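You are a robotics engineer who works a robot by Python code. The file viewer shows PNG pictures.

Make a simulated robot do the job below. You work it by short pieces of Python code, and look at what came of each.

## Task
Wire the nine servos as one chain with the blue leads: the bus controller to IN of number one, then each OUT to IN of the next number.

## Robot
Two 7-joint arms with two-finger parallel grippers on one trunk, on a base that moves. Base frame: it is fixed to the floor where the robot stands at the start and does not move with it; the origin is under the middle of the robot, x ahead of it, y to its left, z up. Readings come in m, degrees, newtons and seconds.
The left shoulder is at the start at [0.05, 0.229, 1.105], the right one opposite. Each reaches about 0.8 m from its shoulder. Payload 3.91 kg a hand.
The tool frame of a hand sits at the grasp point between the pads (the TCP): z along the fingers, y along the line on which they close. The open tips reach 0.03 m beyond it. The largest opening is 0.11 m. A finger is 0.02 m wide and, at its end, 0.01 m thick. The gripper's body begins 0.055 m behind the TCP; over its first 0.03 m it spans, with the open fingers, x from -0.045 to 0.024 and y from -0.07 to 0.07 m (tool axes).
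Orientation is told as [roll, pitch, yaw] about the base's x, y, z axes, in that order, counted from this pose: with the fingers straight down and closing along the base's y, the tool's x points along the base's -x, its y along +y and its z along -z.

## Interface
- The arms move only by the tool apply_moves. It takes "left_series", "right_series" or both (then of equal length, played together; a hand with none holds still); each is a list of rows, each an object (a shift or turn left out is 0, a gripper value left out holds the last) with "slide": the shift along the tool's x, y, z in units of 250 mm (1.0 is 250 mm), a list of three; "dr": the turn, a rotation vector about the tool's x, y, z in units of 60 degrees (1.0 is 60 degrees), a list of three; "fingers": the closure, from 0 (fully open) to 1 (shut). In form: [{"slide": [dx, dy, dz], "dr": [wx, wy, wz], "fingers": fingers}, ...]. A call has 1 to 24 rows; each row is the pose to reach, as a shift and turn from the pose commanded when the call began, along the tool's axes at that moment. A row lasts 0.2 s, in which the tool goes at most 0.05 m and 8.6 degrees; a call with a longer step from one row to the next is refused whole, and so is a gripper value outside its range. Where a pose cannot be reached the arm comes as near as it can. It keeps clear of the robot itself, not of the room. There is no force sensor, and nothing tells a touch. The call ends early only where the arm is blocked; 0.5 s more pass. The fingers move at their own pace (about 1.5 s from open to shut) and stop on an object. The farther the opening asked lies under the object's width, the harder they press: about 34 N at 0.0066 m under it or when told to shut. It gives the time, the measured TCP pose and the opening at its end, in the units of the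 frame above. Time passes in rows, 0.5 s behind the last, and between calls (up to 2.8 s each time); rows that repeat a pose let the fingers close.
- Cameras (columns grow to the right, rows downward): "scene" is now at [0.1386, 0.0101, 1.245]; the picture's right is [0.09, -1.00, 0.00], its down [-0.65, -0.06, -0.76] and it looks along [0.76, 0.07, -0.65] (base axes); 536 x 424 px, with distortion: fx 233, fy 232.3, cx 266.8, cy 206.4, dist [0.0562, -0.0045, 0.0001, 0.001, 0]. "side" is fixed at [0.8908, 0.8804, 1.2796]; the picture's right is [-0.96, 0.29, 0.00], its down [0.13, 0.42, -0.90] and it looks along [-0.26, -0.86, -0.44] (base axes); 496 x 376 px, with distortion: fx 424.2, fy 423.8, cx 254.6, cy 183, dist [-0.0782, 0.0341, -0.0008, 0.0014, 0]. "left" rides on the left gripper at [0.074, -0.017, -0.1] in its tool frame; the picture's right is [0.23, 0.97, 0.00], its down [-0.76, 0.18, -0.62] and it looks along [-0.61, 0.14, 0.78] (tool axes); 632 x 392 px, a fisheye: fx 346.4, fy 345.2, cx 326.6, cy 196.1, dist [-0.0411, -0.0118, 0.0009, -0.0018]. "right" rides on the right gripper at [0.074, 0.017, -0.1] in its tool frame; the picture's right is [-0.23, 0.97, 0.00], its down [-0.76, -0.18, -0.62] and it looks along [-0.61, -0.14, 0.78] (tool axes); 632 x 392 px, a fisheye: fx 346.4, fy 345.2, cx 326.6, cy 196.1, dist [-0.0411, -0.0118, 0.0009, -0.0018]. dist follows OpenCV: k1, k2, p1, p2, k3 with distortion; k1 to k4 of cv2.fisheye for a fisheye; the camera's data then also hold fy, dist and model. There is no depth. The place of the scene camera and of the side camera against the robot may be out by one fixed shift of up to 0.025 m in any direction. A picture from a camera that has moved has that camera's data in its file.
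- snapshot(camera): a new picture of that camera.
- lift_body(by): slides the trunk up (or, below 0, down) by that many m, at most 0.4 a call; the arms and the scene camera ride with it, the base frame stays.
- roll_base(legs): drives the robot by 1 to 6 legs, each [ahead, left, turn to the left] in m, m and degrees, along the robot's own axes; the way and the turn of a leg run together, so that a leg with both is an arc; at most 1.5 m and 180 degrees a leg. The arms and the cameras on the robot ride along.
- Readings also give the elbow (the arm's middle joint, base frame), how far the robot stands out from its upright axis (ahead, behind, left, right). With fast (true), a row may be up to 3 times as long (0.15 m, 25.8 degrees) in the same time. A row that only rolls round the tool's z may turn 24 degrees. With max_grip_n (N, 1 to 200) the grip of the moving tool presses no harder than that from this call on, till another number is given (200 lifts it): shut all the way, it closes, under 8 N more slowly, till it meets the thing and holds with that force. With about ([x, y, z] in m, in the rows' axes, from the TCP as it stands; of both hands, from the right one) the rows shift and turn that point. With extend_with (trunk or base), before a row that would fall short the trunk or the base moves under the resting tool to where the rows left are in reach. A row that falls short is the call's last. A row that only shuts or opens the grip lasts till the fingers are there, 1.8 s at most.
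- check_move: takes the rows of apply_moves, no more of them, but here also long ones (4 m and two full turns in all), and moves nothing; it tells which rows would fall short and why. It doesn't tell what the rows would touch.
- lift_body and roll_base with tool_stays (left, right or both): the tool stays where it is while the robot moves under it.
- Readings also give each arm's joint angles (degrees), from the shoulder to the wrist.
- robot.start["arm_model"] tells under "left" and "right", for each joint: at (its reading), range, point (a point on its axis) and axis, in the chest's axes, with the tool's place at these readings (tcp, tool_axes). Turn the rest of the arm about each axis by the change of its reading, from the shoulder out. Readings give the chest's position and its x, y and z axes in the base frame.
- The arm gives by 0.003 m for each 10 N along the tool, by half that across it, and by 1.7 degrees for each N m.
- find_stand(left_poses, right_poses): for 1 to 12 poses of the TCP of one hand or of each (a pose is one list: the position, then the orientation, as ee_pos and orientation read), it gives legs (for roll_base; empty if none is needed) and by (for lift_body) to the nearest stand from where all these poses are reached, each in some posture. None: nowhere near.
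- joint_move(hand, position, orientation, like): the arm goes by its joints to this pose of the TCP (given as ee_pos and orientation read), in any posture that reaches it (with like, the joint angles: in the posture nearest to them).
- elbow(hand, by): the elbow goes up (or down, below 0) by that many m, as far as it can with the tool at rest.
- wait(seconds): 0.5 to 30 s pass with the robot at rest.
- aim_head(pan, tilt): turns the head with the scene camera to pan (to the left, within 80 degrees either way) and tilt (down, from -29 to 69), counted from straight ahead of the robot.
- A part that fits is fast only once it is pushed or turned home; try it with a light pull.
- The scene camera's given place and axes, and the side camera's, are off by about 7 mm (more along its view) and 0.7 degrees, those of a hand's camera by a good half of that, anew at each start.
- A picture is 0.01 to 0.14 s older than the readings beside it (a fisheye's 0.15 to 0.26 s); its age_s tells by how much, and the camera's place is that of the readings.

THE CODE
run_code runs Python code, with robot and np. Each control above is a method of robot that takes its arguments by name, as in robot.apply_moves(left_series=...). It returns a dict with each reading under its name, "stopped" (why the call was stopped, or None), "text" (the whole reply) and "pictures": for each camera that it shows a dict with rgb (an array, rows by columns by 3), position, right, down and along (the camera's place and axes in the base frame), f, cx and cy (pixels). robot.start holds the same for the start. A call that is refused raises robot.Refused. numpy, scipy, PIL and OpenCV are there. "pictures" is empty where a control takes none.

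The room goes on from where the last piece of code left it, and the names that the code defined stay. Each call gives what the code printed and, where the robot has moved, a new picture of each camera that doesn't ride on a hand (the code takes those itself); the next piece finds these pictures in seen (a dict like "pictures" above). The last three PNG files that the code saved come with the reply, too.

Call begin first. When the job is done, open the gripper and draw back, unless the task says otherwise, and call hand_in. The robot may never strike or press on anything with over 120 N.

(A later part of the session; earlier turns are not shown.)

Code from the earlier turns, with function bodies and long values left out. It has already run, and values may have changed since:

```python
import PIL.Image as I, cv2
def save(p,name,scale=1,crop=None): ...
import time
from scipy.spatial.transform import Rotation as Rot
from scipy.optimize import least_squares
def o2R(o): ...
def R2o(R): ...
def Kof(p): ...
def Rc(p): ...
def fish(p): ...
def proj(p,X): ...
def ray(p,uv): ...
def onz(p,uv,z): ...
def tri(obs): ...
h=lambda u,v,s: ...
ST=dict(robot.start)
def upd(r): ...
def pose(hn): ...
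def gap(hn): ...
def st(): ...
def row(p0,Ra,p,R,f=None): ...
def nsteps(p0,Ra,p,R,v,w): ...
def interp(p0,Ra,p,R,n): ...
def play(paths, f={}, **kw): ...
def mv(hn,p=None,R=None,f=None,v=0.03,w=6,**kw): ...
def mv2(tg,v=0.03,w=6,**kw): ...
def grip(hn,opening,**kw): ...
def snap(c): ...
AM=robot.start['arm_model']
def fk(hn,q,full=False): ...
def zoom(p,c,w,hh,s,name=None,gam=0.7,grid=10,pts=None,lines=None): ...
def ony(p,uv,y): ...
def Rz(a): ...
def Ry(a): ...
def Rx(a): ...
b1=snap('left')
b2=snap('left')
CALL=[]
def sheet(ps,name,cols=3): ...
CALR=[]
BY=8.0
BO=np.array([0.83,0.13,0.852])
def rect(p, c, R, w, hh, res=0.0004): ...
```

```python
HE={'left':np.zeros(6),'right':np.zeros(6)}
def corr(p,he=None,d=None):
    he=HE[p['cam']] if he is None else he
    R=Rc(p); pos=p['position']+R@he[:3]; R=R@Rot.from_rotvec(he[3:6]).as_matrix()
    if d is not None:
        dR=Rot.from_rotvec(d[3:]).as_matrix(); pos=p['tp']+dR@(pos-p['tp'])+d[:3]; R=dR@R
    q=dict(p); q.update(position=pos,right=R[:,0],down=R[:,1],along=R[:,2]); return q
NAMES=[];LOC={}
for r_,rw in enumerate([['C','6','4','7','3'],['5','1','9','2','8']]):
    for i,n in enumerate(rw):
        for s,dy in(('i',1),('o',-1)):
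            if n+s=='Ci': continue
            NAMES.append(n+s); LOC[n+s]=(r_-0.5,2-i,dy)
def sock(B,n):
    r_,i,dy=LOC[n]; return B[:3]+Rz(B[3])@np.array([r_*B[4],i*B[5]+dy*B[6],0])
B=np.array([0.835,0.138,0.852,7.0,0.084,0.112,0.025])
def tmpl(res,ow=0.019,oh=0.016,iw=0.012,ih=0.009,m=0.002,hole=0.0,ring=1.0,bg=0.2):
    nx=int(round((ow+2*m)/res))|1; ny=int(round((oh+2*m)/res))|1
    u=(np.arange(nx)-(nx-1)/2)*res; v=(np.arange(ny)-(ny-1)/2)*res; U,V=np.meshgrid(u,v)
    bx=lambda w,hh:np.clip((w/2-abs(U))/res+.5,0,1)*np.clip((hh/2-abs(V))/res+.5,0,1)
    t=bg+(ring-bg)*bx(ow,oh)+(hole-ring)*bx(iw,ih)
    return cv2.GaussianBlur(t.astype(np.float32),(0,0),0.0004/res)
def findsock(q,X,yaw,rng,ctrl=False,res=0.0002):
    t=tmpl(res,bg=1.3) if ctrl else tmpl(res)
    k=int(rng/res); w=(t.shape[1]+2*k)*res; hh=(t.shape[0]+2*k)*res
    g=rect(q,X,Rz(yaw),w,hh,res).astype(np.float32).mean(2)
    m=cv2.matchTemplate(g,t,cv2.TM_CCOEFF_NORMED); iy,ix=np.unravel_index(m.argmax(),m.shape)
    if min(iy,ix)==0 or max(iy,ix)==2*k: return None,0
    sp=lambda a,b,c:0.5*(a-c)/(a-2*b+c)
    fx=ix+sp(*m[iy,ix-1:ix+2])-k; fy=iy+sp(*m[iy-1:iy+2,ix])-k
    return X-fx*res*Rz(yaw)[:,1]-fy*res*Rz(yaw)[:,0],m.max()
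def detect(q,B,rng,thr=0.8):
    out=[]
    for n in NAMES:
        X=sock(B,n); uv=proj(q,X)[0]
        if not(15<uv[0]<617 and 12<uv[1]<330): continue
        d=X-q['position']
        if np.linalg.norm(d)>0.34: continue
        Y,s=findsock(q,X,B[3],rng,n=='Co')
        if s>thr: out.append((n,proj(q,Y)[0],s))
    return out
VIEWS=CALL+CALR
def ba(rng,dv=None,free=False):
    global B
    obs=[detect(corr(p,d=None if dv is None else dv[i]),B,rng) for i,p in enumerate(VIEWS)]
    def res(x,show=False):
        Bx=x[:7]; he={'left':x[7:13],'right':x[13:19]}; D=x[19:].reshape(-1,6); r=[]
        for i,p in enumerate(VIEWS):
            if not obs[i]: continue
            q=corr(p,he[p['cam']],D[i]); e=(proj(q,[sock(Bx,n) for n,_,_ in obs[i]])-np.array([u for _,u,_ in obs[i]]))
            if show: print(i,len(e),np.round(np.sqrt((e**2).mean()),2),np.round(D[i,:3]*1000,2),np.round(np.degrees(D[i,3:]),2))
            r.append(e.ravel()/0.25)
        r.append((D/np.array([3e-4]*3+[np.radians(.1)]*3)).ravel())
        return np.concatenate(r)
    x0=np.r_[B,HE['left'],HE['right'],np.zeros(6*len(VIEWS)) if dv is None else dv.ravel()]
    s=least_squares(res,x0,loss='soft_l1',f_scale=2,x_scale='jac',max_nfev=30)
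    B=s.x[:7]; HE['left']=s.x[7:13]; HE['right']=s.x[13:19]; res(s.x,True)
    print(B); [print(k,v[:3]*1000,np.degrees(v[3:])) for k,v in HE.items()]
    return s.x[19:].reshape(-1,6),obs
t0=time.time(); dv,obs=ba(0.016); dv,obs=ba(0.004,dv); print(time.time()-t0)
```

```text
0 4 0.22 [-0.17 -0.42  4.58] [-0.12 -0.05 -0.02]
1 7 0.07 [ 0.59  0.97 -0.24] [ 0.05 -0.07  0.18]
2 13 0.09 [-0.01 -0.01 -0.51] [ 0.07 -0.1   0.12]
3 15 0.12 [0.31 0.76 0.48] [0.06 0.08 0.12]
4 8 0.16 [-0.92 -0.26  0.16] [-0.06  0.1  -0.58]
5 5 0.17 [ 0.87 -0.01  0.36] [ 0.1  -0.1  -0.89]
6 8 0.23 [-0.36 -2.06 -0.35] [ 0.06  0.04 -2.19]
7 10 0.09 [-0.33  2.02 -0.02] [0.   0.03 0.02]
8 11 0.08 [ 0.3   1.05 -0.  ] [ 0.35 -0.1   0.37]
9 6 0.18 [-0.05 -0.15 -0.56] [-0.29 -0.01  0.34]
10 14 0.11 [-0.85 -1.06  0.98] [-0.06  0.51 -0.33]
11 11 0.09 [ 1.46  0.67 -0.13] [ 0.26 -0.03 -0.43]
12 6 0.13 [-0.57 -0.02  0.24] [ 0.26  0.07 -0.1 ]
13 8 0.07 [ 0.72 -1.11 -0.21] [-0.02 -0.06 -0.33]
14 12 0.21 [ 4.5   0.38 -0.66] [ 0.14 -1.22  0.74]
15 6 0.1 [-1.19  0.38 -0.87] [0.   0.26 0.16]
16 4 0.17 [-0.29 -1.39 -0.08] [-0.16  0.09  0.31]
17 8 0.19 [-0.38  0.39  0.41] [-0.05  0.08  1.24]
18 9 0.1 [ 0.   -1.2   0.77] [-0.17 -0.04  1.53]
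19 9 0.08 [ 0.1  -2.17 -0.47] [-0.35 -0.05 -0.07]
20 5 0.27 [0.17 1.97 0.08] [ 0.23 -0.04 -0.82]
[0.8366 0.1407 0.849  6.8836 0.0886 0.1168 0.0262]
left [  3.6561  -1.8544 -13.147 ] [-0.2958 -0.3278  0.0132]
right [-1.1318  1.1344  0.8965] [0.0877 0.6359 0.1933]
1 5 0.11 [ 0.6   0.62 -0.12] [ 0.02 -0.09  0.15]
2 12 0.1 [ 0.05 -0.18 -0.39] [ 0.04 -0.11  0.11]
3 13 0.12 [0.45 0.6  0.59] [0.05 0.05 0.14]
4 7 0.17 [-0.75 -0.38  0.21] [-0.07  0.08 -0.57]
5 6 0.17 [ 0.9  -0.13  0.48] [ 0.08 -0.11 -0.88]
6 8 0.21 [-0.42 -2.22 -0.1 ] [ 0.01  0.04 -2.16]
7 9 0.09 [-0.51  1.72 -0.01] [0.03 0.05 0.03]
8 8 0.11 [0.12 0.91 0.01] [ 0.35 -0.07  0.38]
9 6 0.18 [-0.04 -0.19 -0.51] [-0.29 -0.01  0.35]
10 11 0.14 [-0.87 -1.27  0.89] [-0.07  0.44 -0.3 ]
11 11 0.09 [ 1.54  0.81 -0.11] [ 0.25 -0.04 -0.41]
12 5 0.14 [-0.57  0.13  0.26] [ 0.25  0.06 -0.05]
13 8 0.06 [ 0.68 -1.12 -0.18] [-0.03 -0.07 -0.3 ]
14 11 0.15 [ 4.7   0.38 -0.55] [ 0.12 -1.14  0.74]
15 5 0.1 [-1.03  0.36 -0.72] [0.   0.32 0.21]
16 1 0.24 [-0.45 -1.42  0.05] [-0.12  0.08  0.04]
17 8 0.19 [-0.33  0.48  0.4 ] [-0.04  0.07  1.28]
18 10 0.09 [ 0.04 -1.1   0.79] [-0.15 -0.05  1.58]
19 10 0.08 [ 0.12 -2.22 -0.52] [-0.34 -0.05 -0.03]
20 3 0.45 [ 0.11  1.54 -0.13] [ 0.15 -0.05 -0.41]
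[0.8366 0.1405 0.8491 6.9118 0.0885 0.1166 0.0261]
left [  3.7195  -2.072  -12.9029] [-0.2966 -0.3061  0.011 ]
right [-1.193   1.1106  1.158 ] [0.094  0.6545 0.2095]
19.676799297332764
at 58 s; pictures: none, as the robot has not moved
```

```python
def settle(t=0.7): return upd(robot.wait(seconds=t))
def play(paths,f={},quiet=False,**kw):
    n=len(next(iter(paths.values()))); base={hn:pose(hn) for hn in paths}
    for i in range(0,n,24):
        a={hn+'_series':[row(*base[hn],p,R,f.get(hn)) for p,R in paths[hn][i:i+24]] for hn in paths}
        r=upd(robot.apply_moves(**a,**kw))
        if r.get('stopped') or 'out of reach' in r['text']: print(r['text'][r['text'].find('right_elbow'):][:700]); break
        base={hn:paths[hn][min(i+24,n)-1] for hn in paths}
    settle(); r['ok']=True
    for hn in paths:
        p,R=pose(hn); e=np.linalg.norm(p-paths[hn][-1][0]); ea=np.degrees(Rot.from_matrix(R.T@paths[hn][-1][1]).magnitude())
        if e>0.003 or ea>1.5:
            r['ok']=False
            if not quiet: print('SHORT',hn,round(e,4),round(ea,1))
    return r
CALR=[]
for p,o in [([0.80,0.13,0.93],[0,-30,8]),([0.78,-0.05,0.93],[0,-30,8]),([0.79,0.0,0.915],[0,-25,8]),([0.86,0.06,0.94],[0,-15,8]),([0.80,0.06,0.95],[0,0,-5]),([0.80,0.0,0.95],[0,0,-45]),([0.81,0.0,0.95],[0,10,-85]),([0.81,-0.02,0.95],[0,20,-125]),([0.82,-0.02,0.95],[0,30,-170]),([0.81,0.06,0.92],[0,45,-170]),([0.82,0.08,0.97],[-15,25,-170]),([0.79,0.08,0.96],[10,10,-105])][::-1]:
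    mv('right',p,o2R(o)); CALR.append(snap('right'))
mv('right',[0.66,-0.15,1.02],o2R([0,-10,-40]))
CALL=[]
mv('left',[0.72,0.33,1.0],o2R([0,-20,20]))
for p,o in [([0.77,0.33,0.93],[0,-30,8]),([0.84,0.25,0.92],[0,-30,8]),([0.78,0.18,0.915],[0,-25,8]),([0.83,0.15,0.94],[0,-15,8]),([0.77,0.15,0.95],[0,0,20]),([0.78,0.2,0.95],[0,0,60]),([0.80,0.24,0.95],[0,10,100]),([0.78,0.26,0.95],[0,20,140]),([0.78,0.24,0.95],[0,30,185]),([0.79,0.22,0.92],[0,45,185]),([0.80,0.2,0.98],[15,25,185]),([0.76,0.2,0.96],[-10,10,120])]:
    mv('left',p,o2R(o)); CALL.append(snap('left'))
mv('left',[0.62,0.45,1.02],o2R([0,0,80]))
VIEWS=CALL+CALR
dv,obs=ba(0.006); dv,obs=ba(0.002,dv)
```

```text
SHORT right 0.0041 0.2
SHORT right 0.0031 0.3
SHORT right 0.0039 0.5
SHORT left 0.0037 0.2
0 10 0.12 [ 0.82 -0.16  0.09] [ 0.13 -0.05  0.03]
1 8 0.13 [-1.24  0.1  -0.01] [ 0.   -0.02  0.02]
2 10 0.11 [ 0.07 -0.3  -0.05] [-0.14 -0.    0.03]
3 12 0.11 [-0.16  0.73 -0.01] [ 0.08  0.01 -0.06]
4 12 0.11 [ 0.11 -0.09  0.01] [-0.01  0.01 -0.02]
5 8 0.09 [-0.22 -0.09  0.  ] [-0.02  0.05  0.03]
6 5 0.07 [ 0.71 -0.07 -0.15] [-0.03 -0.11  0.03]
7 8 0.07 [-0.79  0.22 -0.  ] [0.03 0.08 0.06]
8 10 0.05 [ 0.48 -0.59 -0.1 ] [-0.05 -0.05 -0.06]
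9 9 0.06 [-0.12  0.25 -0.24] [0.05 0.05 0.04]
10 9 0.1 [0.2  0.12 0.76] [ 0.04 -0.08 -0.03]
11 6 0.08 [-0.04  0.27 -0.1 ] [0.   0.   0.02]
12 4 0.17 [-0.88  0.15  0.47] [0.03 0.09 0.04]
13 9 0.05 [-0.06 -0.09 -0.05] [-0.    0.   -0.02]
14 12 0.1 [ 0.38 -0.38 -0.58] [-0.05 -0.03 -0.03]
15 10 0.04 [ 0.19 -0.03  0.24] [ 0.01 -0.07 -0.06]
16 8 0.09 [-0.93  0.32  0.9 ] [ 0.06  0.08 -0.06]
17 3 0.1 [ 0.53 -0.33 -0.12] [-0.07 -0.08 -0.06]
18 5 0.09 [ 0.07 -0.38  0.07] [-0.09 -0.03  0.08]
19 12 0.07 [-0.21  0.28  0.33] [0.11 0.02 0.08]
20 7 0.05 [-0.19 -0.2  -0.68] [-0.09  0.06 -0.01]
21 11 0.09 [-0.17  0.94 -0.25] [0.   0.   0.01]
22 11 0.07 [ 0.46 -0.09  0.5 ] [ 0.03 -0.08  0.06]
23 11 0.08 [ 0.12 -0.13 -0.87] [-0.02  0.02 -0.09]
[0.8379 0.1407 0.8456 6.8239 0.088  0.1161 0.026 ]
left [ 2.4991 -4.0424 -8.355 ] [-0.1216 -0.1613  0.0081]
right [ 0.2101 -1.3808  4.7499] [0.0908 0.3434 0.4531]
0 11 0.11 [ 0.82 -0.18  0.1 ] [ 0.14 -0.04  0.03]
1 8 0.13 [-1.24  0.1  -0.01] [-0.   -0.02  0.02]
2 11 0.11 [ 0.06 -0.3  -0.05] [-0.13 -0.02  0.03]
3 12 0.11 [-0.16  0.74 -0.02] [ 0.07  0.   -0.07]
4 13 0.11 [ 0.12 -0.08  0.03] [-0.02  0.   -0.02]
5 8 0.09 [-0.23 -0.09  0.01] [-0.02  0.05  0.03]
6 6 0.07 [ 0.71 -0.06 -0.19] [-0.04 -0.09  0.04]
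7 9 0.09 [-0.8   0.2   0.02] [0.03 0.07 0.06]
8 10 0.05 [ 0.47 -0.61 -0.11] [-0.04 -0.05 -0.06]
9 10 0.1 [-0.09  0.31 -0.29] [0.04 0.05 0.03]
10 9 0.1 [0.19 0.11 0.76] [ 0.04 -0.08 -0.03]
11 6 0.08 [-0.05  0.26 -0.09] [0.   0.   0.02]
12 5 0.15 [-0.86  0.16  0.52] [0.03 0.09 0.05]
13 11 0.06 [-0.08 -0.1  -0.11] [ 0.01 -0.   -0.03]
14 12 0.1 [ 0.39 -0.38 -0.57] [-0.05 -0.03 -0.03]
15 10 0.04 [ 0.2  -0.03  0.25] [ 0.01 -0.07 -0.06]
16 8 0.09 [-0.92  0.32  0.91] [ 0.06  0.08 -0.06]
17 3 0.1 [ 0.53 -0.32 -0.11] [-0.07 -0.08 -0.06]
18 6 0.11 [ 0.08 -0.36  0.08] [-0.09 -0.04  0.09]
19 12 0.07 [-0.21  0.27  0.33] [0.11 0.02 0.08]
20 8 0.04 [-0.19 -0.2  -0.69] [-0.09  0.06 -0.01]
21 11 0.08 [-0.16  0.93 -0.24] [0.   0.   0.02]
22 11 0.07 [ 0.45 -0.1   0.51] [ 0.03 -0.08  0.07]
23 11 0.08 [ 0.12 -0.14 -0.87] [-0.02  0.02 -0.08]
[0.8379 0.1407 0.8456 6.827  0.088  0.1161 0.026 ]
left [ 2.4513 -4.0116 -8.3629] [-0.1151 -0.1507  0.0092]
right [ 0.2203 -1.3625  4.7544] [0.0928 0.3429 0.4498]
at 121 s; pictures: scene, side
```

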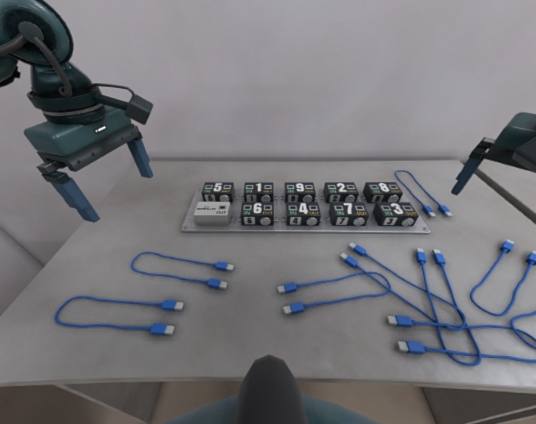

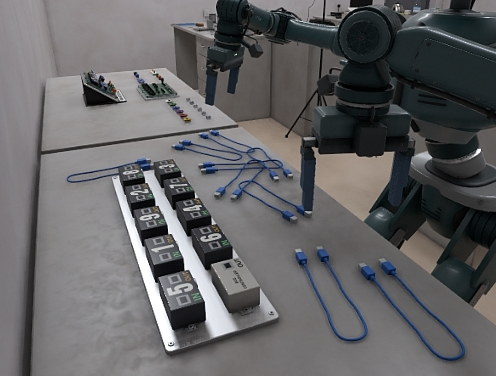

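```python
def csnap(c): return corr(snap(c))
PV=[]
for p,o in [([0.62,0.30,0.88],[0,10,10]),([0.60,0.31,0.865],[0,0,50]),([0.585,0.31,0.865],[0,30,90]),([0.585,0.31,0.865],[0,-10,90]),([0.56,0.30,0.865],[0,10,150])]:
    mv('left',p,o2R(o)); PV.append(csnap('left'))
sheet(PV,'a.png')
sc=snap('scene'); 
I.fromarray(rect(sc,[0.72,0.08,0.812],Rz(6.83),1.3,0.75,0.001)).save('b.png')
```

```text
at 136 s; pictures: scene, side, a.png, b.png
```

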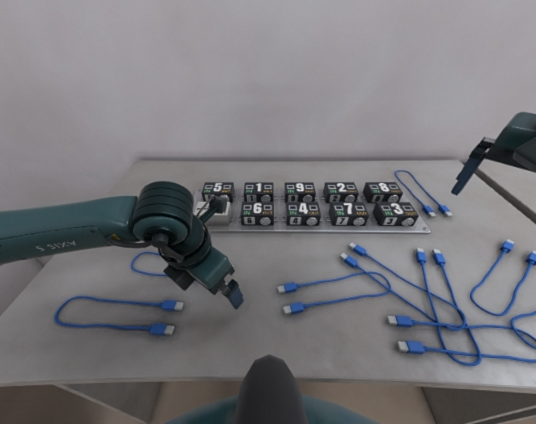

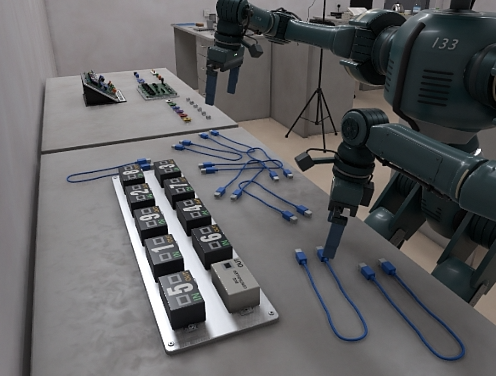

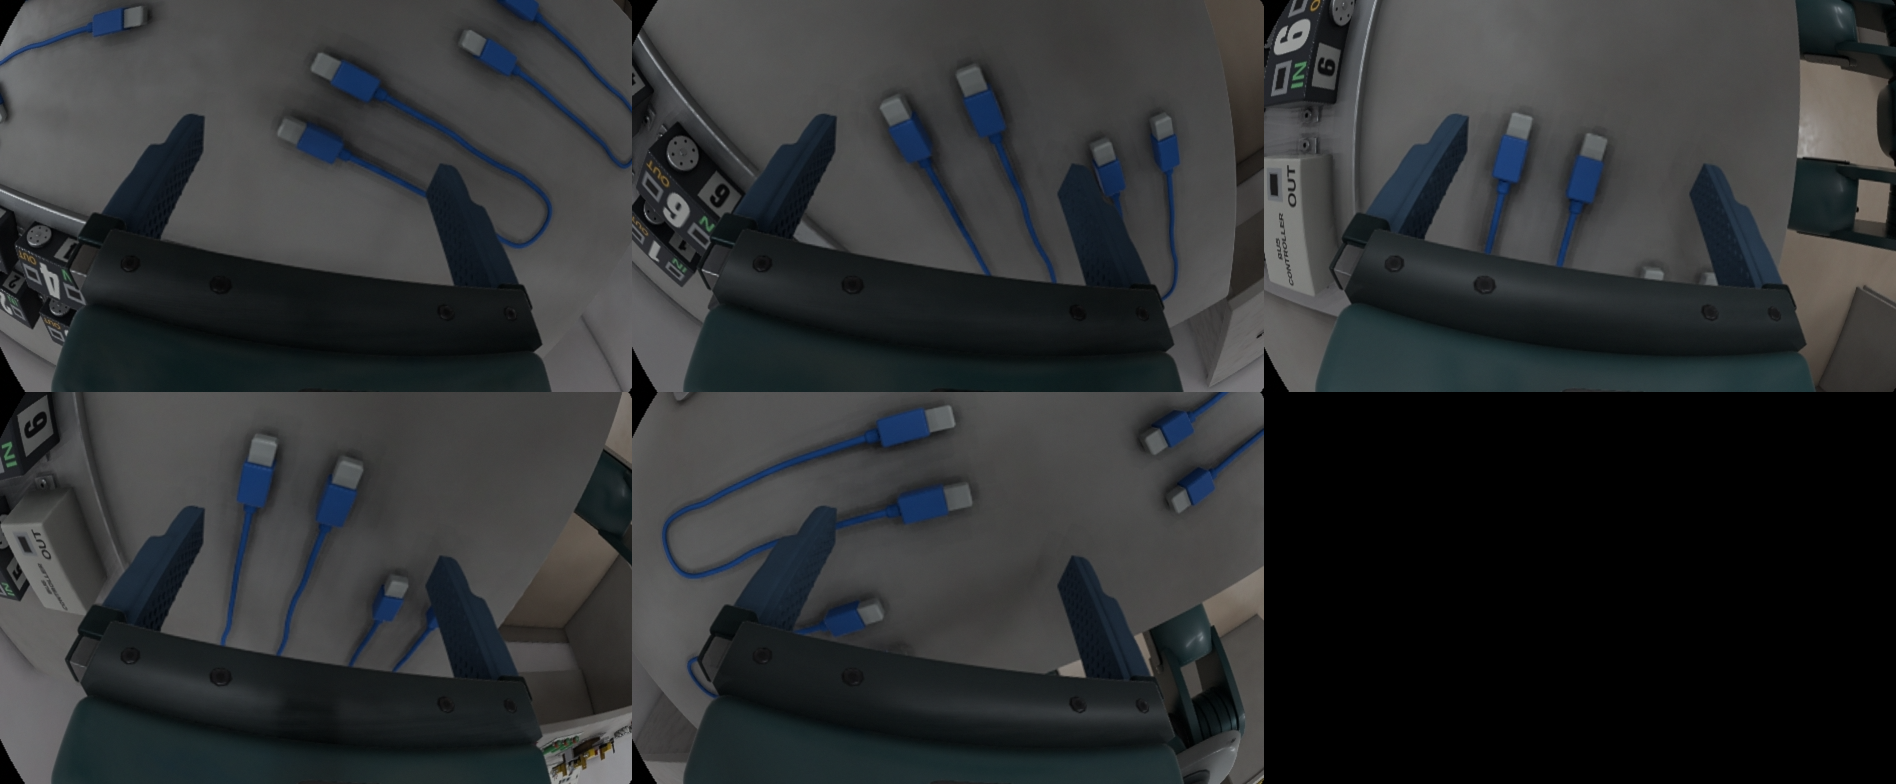

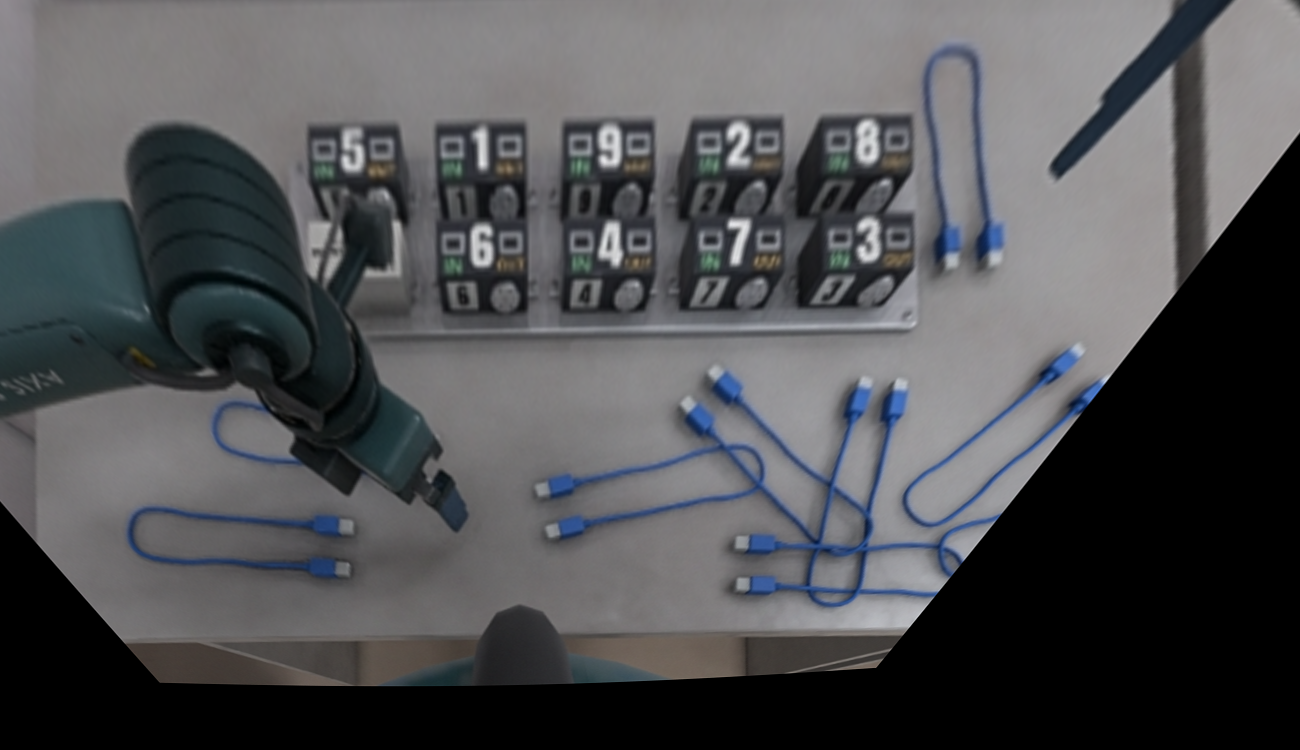

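```python
from scipy.ndimage import map_coordinates, gaussian_filter1d
# plug frame: origin = middle of body's front face; x = toward nose tip, y = width, z = thickness
PD=dict(L=0.022,W=0.0135,H=0.011,l=0.0125,w=0.011,hh=0.008,r=0.0008)
def boxes(D): return [(np.array([-D['L'],-D['W']/2,-D['H']/2]),np.array([0,D['W']/2,D['H']/2])),(np.array([0,-D['w']/2,-D['hh']/2]),np.array([D['l'],D['w']/2,D['hh']/2]))]
def hitbox(o,X,lo,hi,tmax=1.0):
    d=X-o; d=np.where(abs(d)<1e-12,1e-12,d); t1=(lo-o)/d; t2=(hi-o)/d
    a=np.minimum(t1,t2).max(1); b=np.maximum(t1,t2).min(1); return (a<b)&(a<tmax)&(b>0)
def esamples(o,D):
    # o camera in plug frame -> list of (box,axis,s1,s2,t,kind)
    S=[]
    for bi,(lo,hi) in enumerate(boxes(D)):
        for ax in range(3):
            a1,a2=[k for k in range(3) if k!=ax]
            for s1 in(0,1):
                for s2 in(0,1):
                    f1=(o[a1]>hi[a1]) if s1 else (o[a1]<lo[a1]); f2=(o[a2]>hi[a2]) if s2 else (o[a2]<lo[a2])
                    base=bi==1 and a1==0 and s1==0
                    if base:
                        if not(f2 and o[0]>0.01): continue
                    elif f1==f2: continue
                    ln=hi[ax]-lo[ax]; n=max(2,int((ln-0.003)/0.001))
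                    for t in np.linspace(0.0017/ln,1-0.0017/ln,n): S.append((bi,ax,s1,s2,t,base))
    return S
def epoints(o,D,S):
    bx=boxes(D); P=[];N=[];E=[]
    for bi,ax,s1,s2,t,base in S:
        lo,hi=bx[bi]; a1,a2=[k for k in range(3) if k!=ax]; r=0 if base else (D['r'] if bi==0 else (0.001 if ax!=0 else 0.0004))
        p=np.zeros(3); p[ax]=lo[ax]+t*(hi[ax]-lo[ax]); p[a1]=hi[a1]-r if s1 else lo[a1]+r; p[a2]=hi[a2]-r if s2 else lo[a2]+r
        e=np.eye(3)[ax]; v=p-o; n=np.array([e[1]*v[2]-e[2]*v[1],e[2]*v[0]-e[0]*v[2],e[0]*v[1]-e[1]*v[0]]); n/=np.linalg.norm(n)
        out=np.zeros(3); out[a1]=2*s1-1; out[a2]=2*s2-1
        if n@out<0: n=-n
        P.append(p+r*n); N.append(n); E.append(e)
    return np.array(P),np.array(N),np.array(E)
def chans(q):
    a=q['rgb'].astype(np.float32); return a[...,2]-a[...,0],a.mean(2)
def measure(q,p,R,D,rng,occ=None,nose=True):
    o=R.T@(q['position']-p); S=esamples(o,D); P,N,E=epoints(o,D,S); bx=boxes(D); bi=np.array([s[0] for s in S]); base=np.array([s[5] for s in S])
    Pn=P+N*0.0005
    hb=hitbox(o,Pn,*bx[0],tmax=9); hn_=hitbox(o,Pn,*bx[1],tmax=9)
    keep=np.ones(len(S),bool)
    keep&=~((bi==0)&hitbox(o,P,*bx[1],tmax=0.999)); keep&=~((bi==1)&~base&hitbox(o,P,*bx[0],tmax=0.999))
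    keep&=~((bi==0)&hitbox(o,Pn,np.array([-0.06,-0.004,-0.004]),np.array([-D['L'],0.004,0.004]),tmax=9))
    W=lambda X:X@R.T+p
    if occ is not None: keep&=~occ(q,W(P),W(P+N*0.001))
    if not nose: keep&=(bi==0)|hb
    u=proj(q,W(P)); te=proj(q,W(P+E*1e-4))-u; nn=np.c_[-te[:,1],te[:,0]]; nn/=np.linalg.norm(nn,axis=1)[:,None]
    nn*=np.sign(((proj(q,W(P+N*1e-4))-u)*nn).sum(1))[:,None]
    bl,lu=chans(q); s=np.arange(-rng-1,rng+1.01,0.25); out=[]
    for i in np.where(keep)[0]:
        if not(4<u[i,0]<q['rgb'].shape[1]-4 and 4<u[i,1]<q['rgb'].shape[0]-4): continue
        xy=u[i]+s[:,None]*nn[i]; useb=bi[i]==0 or hb[i]
        pr=map_coordinates(bl if useb else lu,[xy[:,1],xy[:,0]],order=1,mode='nearest'); g=gaussian_filter1d(pr,2.5,order=1,mode='nearest')*4
        g=-g if bi[i]==0 else (g if useb else abs(g))
        gg=g[4:-4]; k=gg.argmax()+4
        if k in(4,len(s)-5) or g[k]<(5 if useb else 4): continue
        dk=0.5*(g[k-1]-g[k+1])/(g[k-1]-2*g[k]+g[k+1]-1e-9)
        out.append((S[i],u[i]+(s[k]+dk*0.25)*nn[i],nn[i],1.0 if useb else 0.6))
    return out
def eres(q,p,R,D,M):
    if not M: return np.zeros(0)
    P,_,_=epoints(R.T@(q['position']-p),D,[m[0] for m in M]); u=proj(q,P@R.T+p)
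    return ((u-np.array([m[1] for m in M]))*np.array([m[2] for m in M])).sum(1)*np.array([m[3] for m in M])
def wire(q,p,R,D=None):
    D=D or PD; L=[]
    for lo,hi in boxes(D):
        c=np.array([[x,y,z] for x in(lo[0],hi[0]) for y in(lo[1],hi[1]) for z in(lo[2],hi[2])]); u=proj(q,c@R.T+p)
        L+=[(u[i],u[j]) for i in range(8) for j in range(i) if bin(i^j).count('1')==1]
    return L
def showfit(q,p,R,M=None,s=5,w=90):
    return zoom(q,proj(q,p-R[:,0]*0.004)[0],w,w,s,grid=0,lines=wire(q,p,R),pts=[m[1] for m in M] if M else None)
ZT=0.804
# initial guesses from picture 2 (nose/body boundary, body's back)
def guess(q,uf,ub,z=None):
    z=ZT+0.011 if z is None else z
    f,b=onz(q,[uf,ub],z); return np.array([f[0],f[1],np.degrees(np.arctan2(*(f-b)[1::-1]))])
print(tri([(PV[2],(1517-1264,140)),(PV[3],(259,466-392)),(PV[1],(903-632,122))]))
print(tri([(PV[2],(1591-1264,161)),(PV[3],(343,488-392)),(PV[1],(977-632,92))]))
```

```text
(array([0.6215, 0.2937, 0.812 ]), [array([ 0.5, -0.9]), array([-0.5, -1.5]), array([1.5, 1.9])])
(array([0.5805, 0.2969, 0.8121]), [array([ 0.5, -1.8]), array([-1.1, -2. ]), array([2.8, 2.7])])
at 136 s; pictures: none, as the robot has not moved
```

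```python
PL=np.array([[0.6215,0.2937,-88.],[0.5805,0.2969,-88.]]); zc=0.8068; keys=['L','W','H','l','w','hh']; dvv=np.zeros((5,3))
def sh(q,d):
    q=dict(q); q['position']=q['position']+d; return q
for it,rng in enumerate([7,4,3,2,2]):
    MM=[[measure(sh(q,dvv[i]),np.r_[pl[:2],zc],Rz(pl[2]),PD,rng) for pl in PL] for i,q in enumerate(PV)]
    def res(x):
        D=dict(PD); D.update(zip(keys,x[7:13])); d=x[13:].reshape(5,3)
        r=[eres(sh(q,d[i]),np.r_[x[3*j:3*j+2],x[6]],Rz(x[3*j+2]),D,MM[i][j])/0.3 for i,q in enumerate(PV) for j in range(2)]
        return np.concatenate(r+[d.ravel()/0.0003,(x[7:13]-[PD[k] for k in keys])/(0.0001 if it<1 else 0.01)])
    s=least_squares(res,np.r_[PL.ravel(),zc,[PD[k] for k in keys],dvv.ravel()],loss='soft_l1',x_scale='jac',max_nfev=15)
    PL=s.x[:6].reshape(2,3); zc=s.x[6]; PD.update(zip(keys,s.x[7:13])); dvv=s.x[13:].reshape(5,3)
    print(PL.ravel(),round(zc,5),s.x[7:13]*1000,np.median(abs(s.fun))*.3)
print(dvv*1000)
sheet([showfit(sh(q,dvv[i]),np.r_[PL[j,:2],zc],Rz(PL[j,2]),MM[i][j],s=4) for j in range(2) for i,q in enumerate(PV)],'a.png',5)
```

```text
[  0.6217   0.293  -94.4832   0.5814   0.2963 -94.5878] 0.81315 [22.0809 13.7994 12.5556 12.6055 11.12    7.2411] 0.20000641533529775
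[  0.6225   0.2936 -94.7191   0.5809   0.2972 -94.8052] 0.80789 [23.1361 14.2294 12.5052 13.0385 11.4102  7.614 ] 0.14783731253345692
[  0.6225   0.2936 -94.8148   0.5809   0.2972 -94.7906] 0.80784 [23.17   14.2314 12.5671 13.0005 11.4536  7.845 ] 0.13880401315644622
[  0.6225   0.2936 -94.9118   0.5809   0.2971 -94.7293] 0.80774 [23.1963 14.2247 12.7068 12.9936 11.4931  8.1869] 0.13806124501922873
[  0.6225   0.2936 -94.9129   0.5809   0.2971 -94.7382] 0.80775 [23.2001 14.224  12.6997 12.978  11.481   8.2099] 0.13978560811222296
[[ 1.0361 -0.4238  1.3452]
 [-1.2056  1.1498  0.9628]
 [-0.2986  0.5491 -0.9355]
 [ 0.9164 -0.054  -0.1799]
 [-0.0726 -0.488  -0.1572]]
at 136 s; pictures: a.png
```

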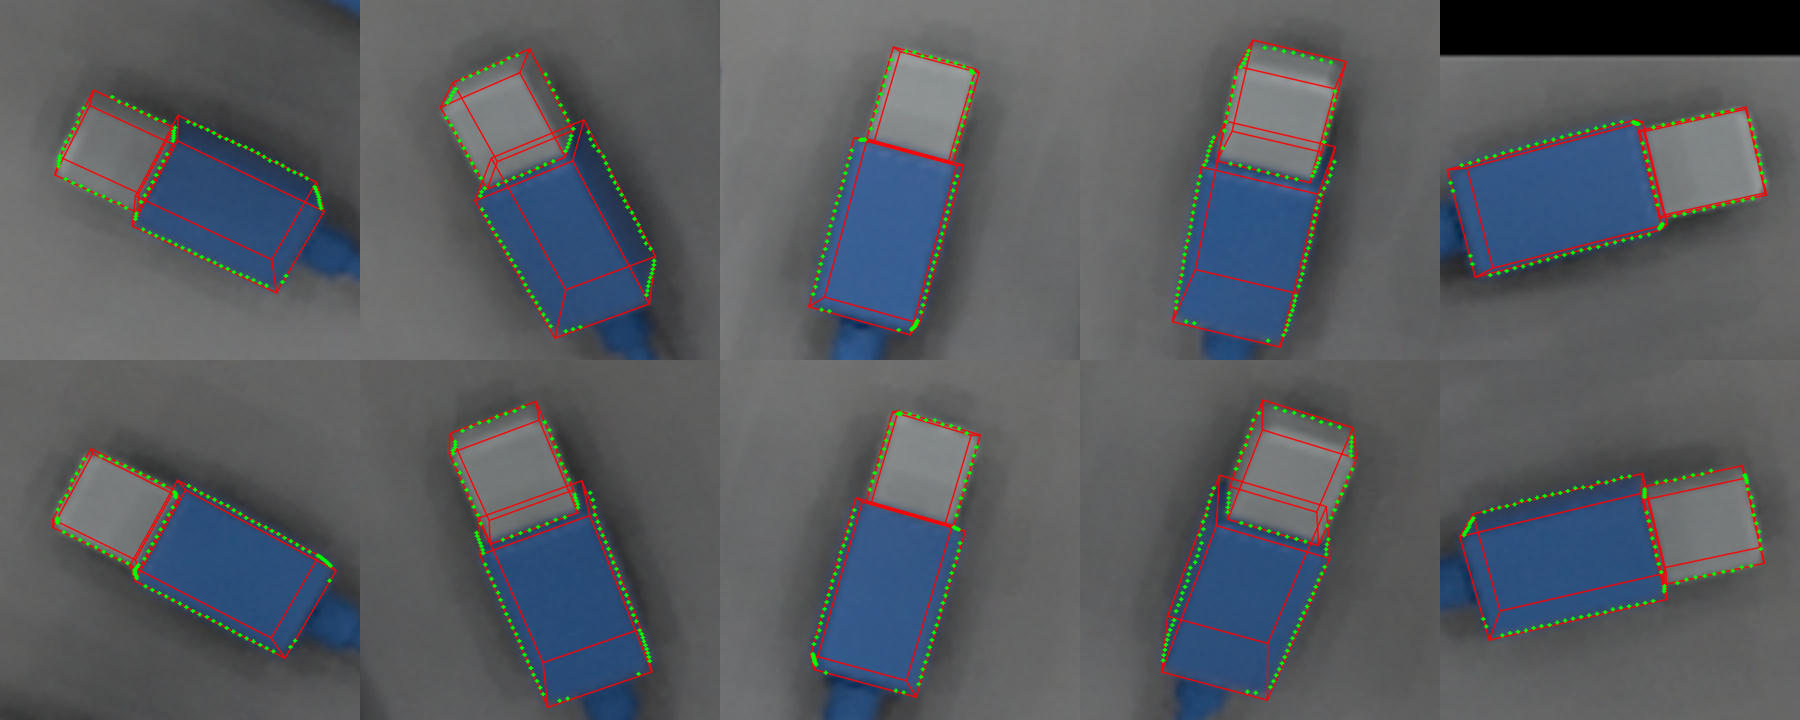

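```python
acc=[];top=[]
for i,p in enumerate(VIEWS):
    q=corr(p,d=dv[i])
    for n,uv,s_ in obs[i]:
        X=sock(B,n); d=X-q['position']
        if np.linalg.norm(d)<0.2 and n!='Co':
            im=rect(q,X,Rz(B[3]),0.03,0.026,0.0001); acc.append(im); top.append((np.hypot(*d[:2])/abs(d[2]),im))
m=np.mean(acc,0); top.sort(key=lambda t:t[0]); print(len(acc),[round(t[0],2) for t in top[:6]])
g=m.mean(2); print(np.round(g[125:135].mean(0)[::5])); print(np.round(g[:,145:155].mean(1)[::5]))
sheet([(255*(x/255.)**0.6).astype(np.uint8) for x in [m]+[t[1] for t in top[:7]]],'a.png',4)
mv('left',[0.62,0.25,0.98],o2R([0,60,150]),f=1-0.014/0.11)
mv('right',[0.62,0.02,0.98],o2R([0,0,-40])); st()
fl=csnap('left'); save(fl,'b.png',2)
```

```text
13 [np.float64(0.06), np.float64(0.42), np.float64(0.85), np.float64(0.97), np.float64(0.99), np.float64(1.04)]
[ 42.  40.  41.  41.  42.  42.  41.  40.  43.  60.  89. 112. 119. 120. 119. 112.  94.  64.  37.  28.  28.  30.  31.  30.  30.  30.  30.  30.  30.
  30.  30.  31.  31.  31.  31.  31.  31.  31.  31.  31.  30.  31.  48.  80. 105. 117. 121. 122. 121. 111.  85.  55.  43.  44.  45.  45.  45.  45.
  46.  49.]
[ 43.  43.  43.  43.  41.  40.  43.  57.  82. 108. 121. 123. 122. 121. 117. 108.  91.  67.  43.  30.  28.  29.  30.  31.  31.  30.  30.  30.  31.
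  31.  30.  29.  28.  34.  51.  78.  99. 111. 117. 119. 118. 119. 120. 117. 102.  71.  46.  38.  38.  39.  39.  39.]
left [0.6209, 0.2501, 0.9808] [0.3, 60.1, 150.1] gap 0.0143 q [62.7, 46.4, -73.0, 138.2, -152.6, 62.9, 56.8] elb [0.407, 0.617, 1.0218]
right [0.6203, 0.0203, 0.9818] [-0.1, 0.0, -40.3] gap 0.1099 q [93.4, 50.2, -83.7, 119.2, -83.7, 96.8, -62.4] elb [0.5337, -0.2656, 1.1345]
t 141.0 base [0.2107, 0.1496, 7.7] chest [0.2133, 0.1489, 1.1199] out [0.452, 0.295, 0.506, 0.516] [-0.338, 0.165]
at 141 s; pictures: scene, side, a.png, b.png
```

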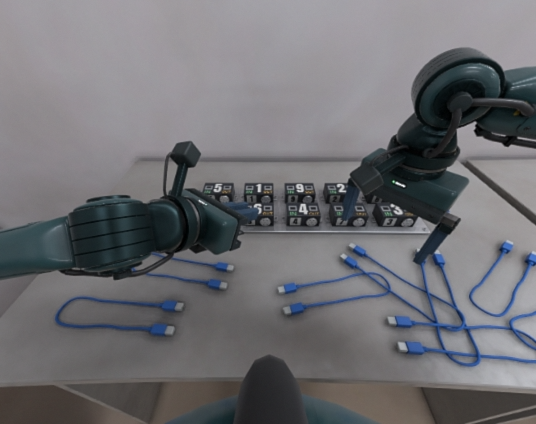

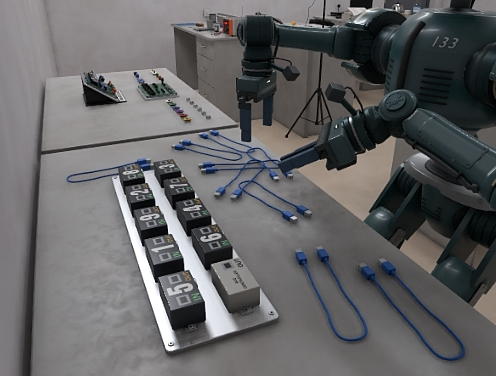

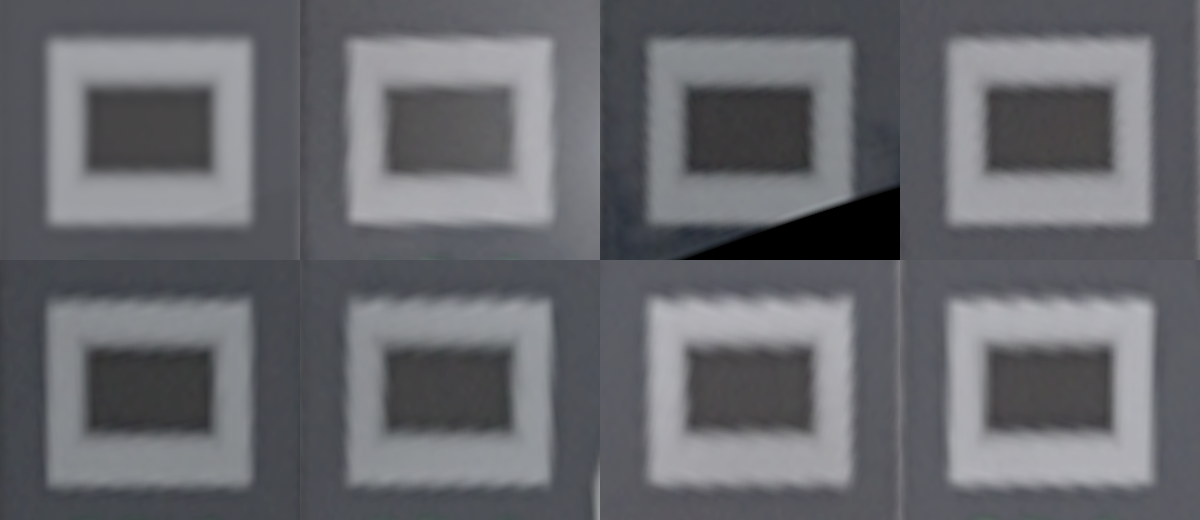

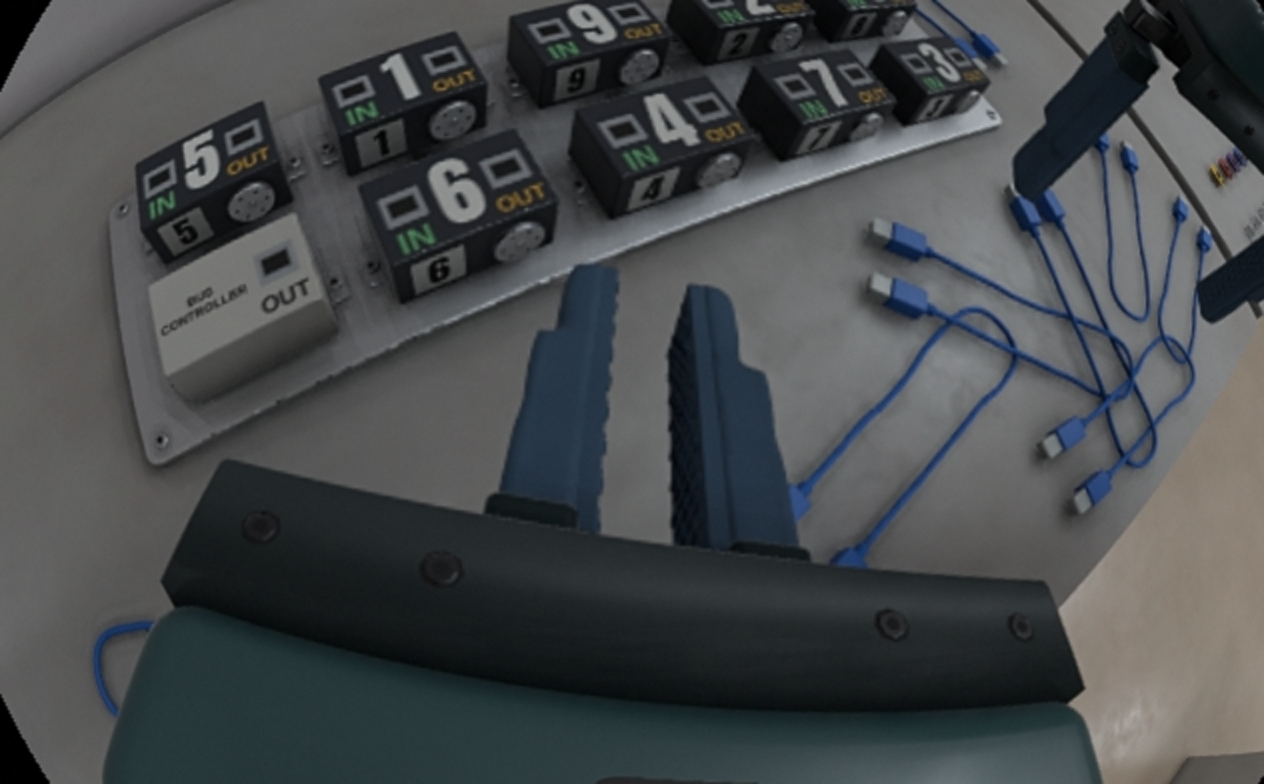

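```python
def padview(q,y,res=0.0002):
    c=q['tp']+q['tR']@np.array([0,y,0.01]); R=q['tR']@np.array([[0,0,1.],[-1,0,0],[0,-1,0]]).T  # up = tool z, right = tool x
    im=rect(q,c,R,0.05,0.07,res); im=(255*(im/255.)**0.5).astype(np.uint8)
    P=lambda x,z:(int(round(x/res+im.shape[1]/2)),int(round(-(z-0.01)/res+im.shape[0]/2)))
    cv2.rectangle(im,P(-0.01,0.03),P(0.01,-0.03),(255,0,0),1); cv2.circle(im,P(0,0),2,(255,0,0),-1); return im
qs=[corr(CALL[0]),corr(CALL[1]),corr(CALR[-1]),corr(CALR[-2])]
sheet([cv2.resize(padview(q,y),None,fx=1.7,fy=1.7) for y in(-0.055,0.055) for q in qs],'a.png',4)
for hn,L in(('left',CALL),('right',CALR)):
    print(hn,np.mean([p['tR'].T@(corr(p)['position']-p['tp']) for p in L],0),np.std([p['tR'].T@(corr(p)['position']-p['tp']) for p in L],0))
```

```text
left [ 0.082  -0.0162 -0.1045] [0.0008 0.0008 0.0007]
right [ 0.0719  0.0167 -0.0959] [0.0008 0.0008 0.0006]
at 141 s; pictures: a.png
```

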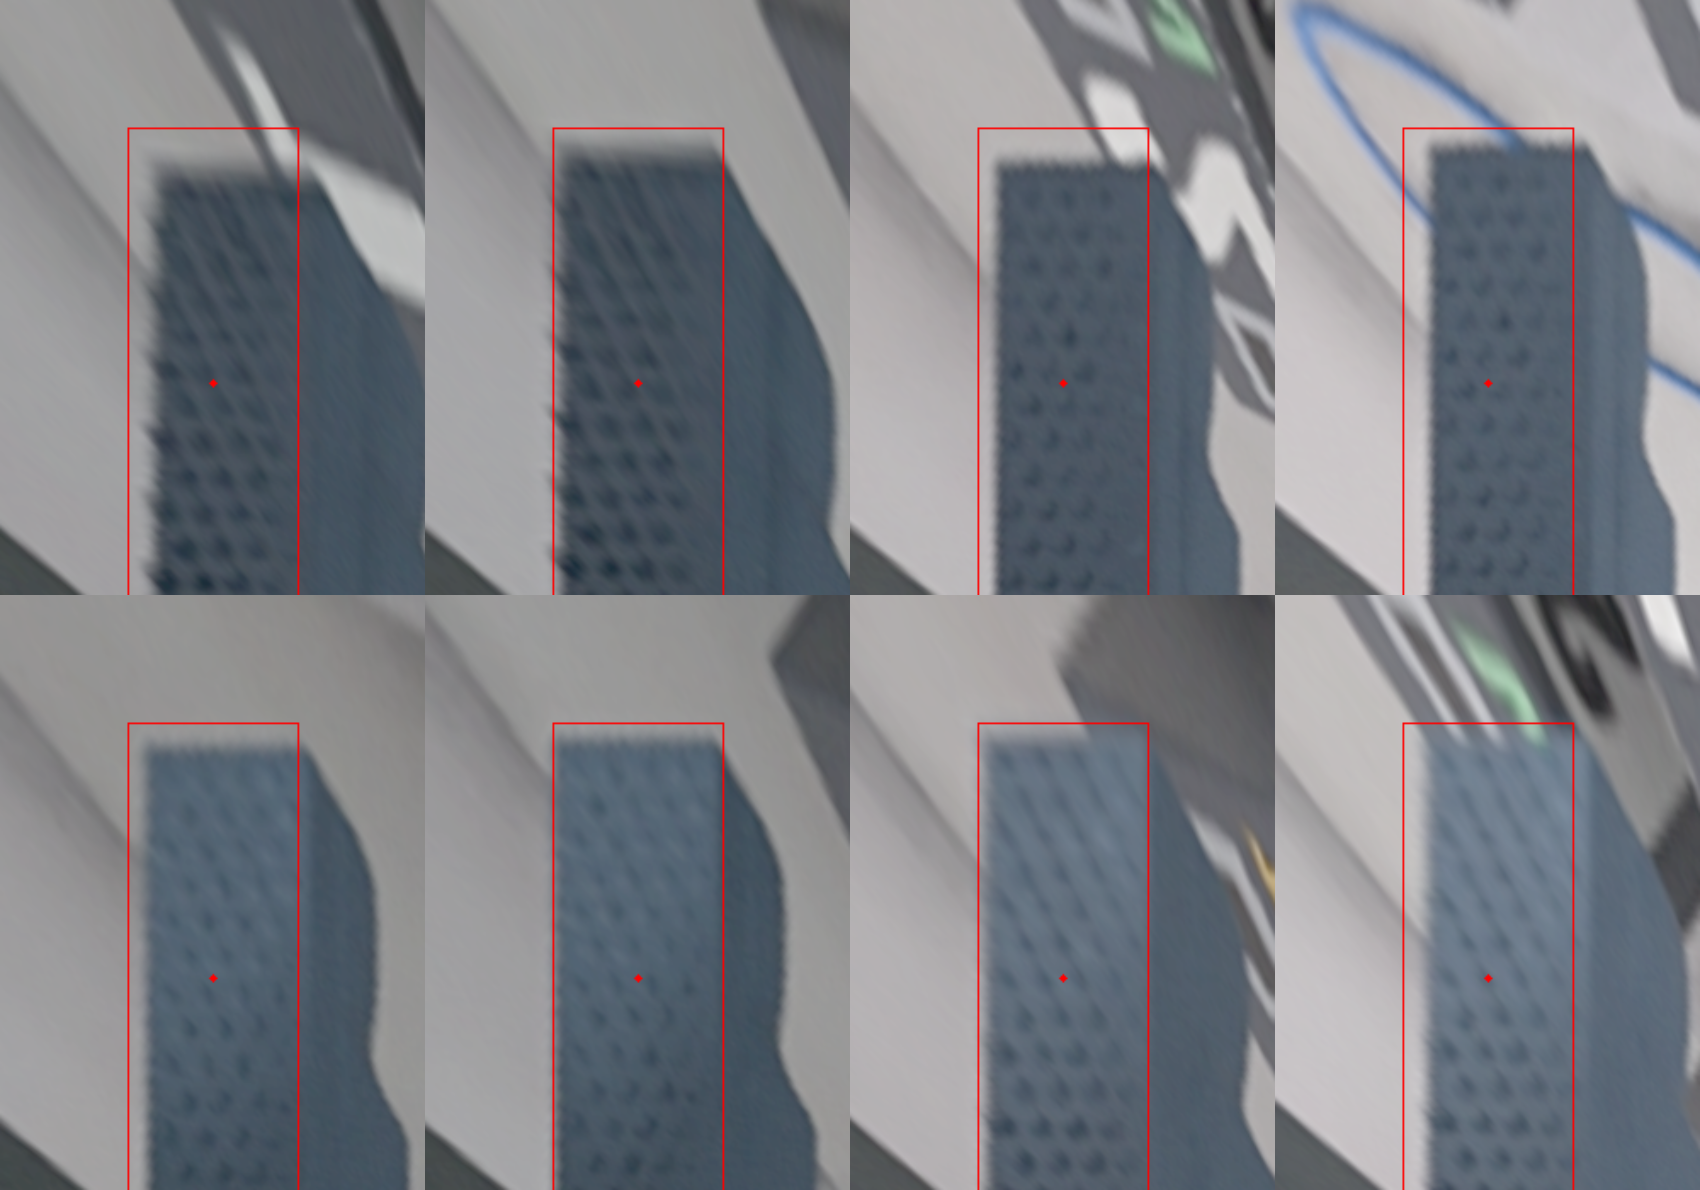

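```python
MOUNT={}
for hn,L in(('left',CALL),('right',CALR)):
    MOUNT[hn]=(np.mean([p['tR'].T@(corr(p)['position']-p['tp']) for p in L],0),Rot.from_matrix([p['tR'].T@Rc(corr(p)) for p in L]).mean().as_matrix())
def rotm(ax,a):
    K=np.array([[0,-ax[2],ax[1]],[ax[2],0,-ax[0]],[-ax[1],ax[0],0]]); return np.eye(3)+np.sin(a)*K+(1-np.cos(a))*K@K
AMN={hn:dict(pt=np.array(m['point']),ax=np.array(m['axis'])/np.linalg.norm(m['axis'],axis=1)[:,None],at=np.array(m['at']),tcp=np.array(m['tcp']),T=np.array(m['tool_axes']).T,rg=np.array(m['range'])) for hn,m in AM.items()}
def fk(hn,q,full=False):
    m=AMN[hn]; R=np.eye(3); t=np.zeros(3); pts=np.zeros((7,3));axs=np.zeros((7,3))
    for i in range(7):
        pts[i]=R@m['pt'][i]+t; axs[i]=R@m['ax'][i]; Ri=rotm(axs[i],np.radians(q[i]-m['at'][i])); R=Ri@R; t=Ri@(t-pts[i])+pts[i]
    return (R@m['tcp']+t,R@m['T'],pts,axs) if full else (R@m['tcp']+t,R@m['T'])
def ik(hn,p,R,q0,n=80):
    rg=AMN[hn]['rg']; q=np.array(q0,float); mid=rg.mean(1); hw=(rg[:,1]-rg[:,0])/2
    for it in range(n):
        pp,RR,pts,axs=fk(hn,q,True); e=np.r_[p-pp,0.2*cv2.Rodrigues(R@RR.T)[0].ravel()]
        J=np.vstack([np.cross(axs,pp-pts).T,0.2*axs.T]); Ji=J.T@np.linalg.inv(J@J.T+1e-4*np.eye(6))
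        g=-((q-mid)/hw)**7*0.3 if it<n-10 else np.zeros(7)
        dq=Ji@e+(np.eye(7)-Ji@J)@g; dq*=min(1,0.3/(abs(dq).max()+1e-9)); q=np.clip(q+np.degrees(dq),rg[:,0],rg[:,1])
    return q,np.linalg.norm(e),min((q-rg[:,0]).min(),(rg[:,1]-q).min()),pts[3]
def tochest(p,R,base,zc=1.11): return Rz(base[2]).T@(np.array(p)-[base[0],base[1],zc]),Rz(base[2]).T@R
def reach(hn,p,R,base,zc=1.11):
    pc,Rc_=tochest(p,R,base,zc); best=None
    for q7 in(-90,60):
        q,e,m,el=ik(hn,pc,Rc_,[90,40,-90,90,-100,80,q7],50)
        s=m if e<0.002 else -1000*e
        if best is None or s>best[0]: best=(s,q,el[2]+zc)
    return best
ZT=0.8015; ZP=0.8077
def graspT(b=55,ax=-0.013,az=-0.0045):
    # tool pose in the plug frame
    sb,cb=np.sin(np.radians(b)),np.cos(np.radians(b)); z=np.array([sb,0,-cb]); x=np.array([cb,0,sb]); R=np.stack([x,np.cross(z,x),z],1)
    return np.array([ax,0,az])-0.03*z+0.01*x,R
gp,gR=graspT()
for base in([0,0,7],[0.1,0,7],[0.2,0,7]):
  for X in([0.55,0.25],[0.55,0.0],[0.55,-0.2],[0.65,0.25],[0.65,0],[0.65,-0.2]):
    print(base,X,[ (ph,int(reach('left',np.r_[X,ZP]+Rz(ph)@gp,Rz(ph)@gR,base)[0])) for ph in(-170,-130,-90,-45,0,45,70,97,130)])
ims=[]
for pan in(70,-70):
    upd(robot.aim_head(pan=pan,tilt=42)); ims.append(snap('scene'))
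upd(robot.aim_head(pan=0,tilt=42)); sheet(ims,'a.png',2)
```

```text
[0, 0, 7] [0.55, 0.25] [(-170, -98), (-130, -67), (-90, 31), (-45, 53), (0, -25), (45, 22), (70, 16), (97, 9), (130, -59)]
[0, 0, 7] [0.55, 0.0] [(-170, -123), (-130, -55), (-90, 37), (-45, 25), (0, 11), (45, -8), (70, -213), (97, -211), (130, -190)]
[0, 0, 7] [0.55, -0.2] [(-170, -193), (-130, -98), (-90, 2), (-45, 14), (0, -113), (45, -391), (70, -390), (97, -406), (130, -354)]
[0, 0, 7] [0.65, 0.25] [(-170, -181), (-130, -144), (-90, -60), (-45, 59), (0, 3), (45, 25), (70, 6), (97, -70), (130, -141)]
[0, 0, 7] [0.65, 0] [(-170, -200), (-130, -124), (-90, -37), (-45, 37), (0, 15), (45, -230), (70, -254), (97, -266), (130, -249)]
[0, 0, 7] [0.65, -0.2] [(-170, -260), (-130, -174), (-90, -85), (-45, -19), (0, -175), (45, -357), (70, -468), (97, -453), (130, -375)]
[0.1, 0, 7] [0.55, 0.25] [(-170, -42), (-130, 7), (-90, 44), (-45, 31), (0, -68), (45, 13), (70, 9), (97, 8), (130, 0)]
[0.1, 0, 7] [0.55, 0.0] [(-170, -47), (-130, 26), (-90, 53), (-45, 10), (0, 10), (45, 1), (70, -68), (97, -213), (130, -180)]
[0.1, 0, 7] [0.55, -0.2] [(-170, -178), (-130, -67), (-90, 22), (-45, 0), (0, -80), (45, -328), (70, -442), (97, -411), (130, -287)]
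[0.1, 0, 7] [0.65, 0.25] [(-170, -98), (-130, -67), (-90, 31), (-45, 53), (0, -25), (45, 22), (70, 16), (97, 9), (130, -59)]
[0.1, 0, 7] [0.65, 0] [(-170, -123), (-130, -55), (-90, 37), (-45, 25), (0, 11), (45, -8), (70, -213), (97, -211), (130, -190)]
[0.1, 0, 7] [0.65, -0.2] [(-170, -193), (-130, -98), (-90, 2), (-45, 14), (0, -113), (45, -391), (70, -390), (97, -406), (130, -354)]
[0.2, 0, 7] [0.55, 0.25] [(-170, 5), (-130, 21), (-90, 44), (-45, 15), (0, -149), (45, 1), (70, -2), (97, -26), (130, 0)]
[0.2, 0, 7] [0.55, 0.0] [(-170, 10), (-130, 39), (-90, 31), (-45, -6), (0, 11), (45, -14), (70, -53), (97, -84), (130, -98)]
[0.2, 0, 7] [0.55, -0.2] [(-170, -123), (-130, 11), (-90, 29), (-45, -14), (0, -95), (45, -277), (70, -349), (97, -376), (130, -278)]
[0.2, 0, 7] [0.65, 0.25] [(-170, -42), (-130, 7), (-90, 44), (-45, 31), (0, -68), (45, 13), (70, 9), (97, 8), (130, 0)]
[0.2, 0, 7] [0.65, 0] [(-170, -47), (-130, 26), (-90, 53), (-45, 10), (0, 10), (45, 1), (70, -68), (97, -213), (130, -180)]
[0.2, 0, 7] [0.65, -0.2] [(-170, -178), (-130, -67), (-90, 22), (-45, 0), (0, -80), (45, -328), (70, -442), (97, -411), (130, -287)]
at 147 s; pictures: scene, side, a.png
```

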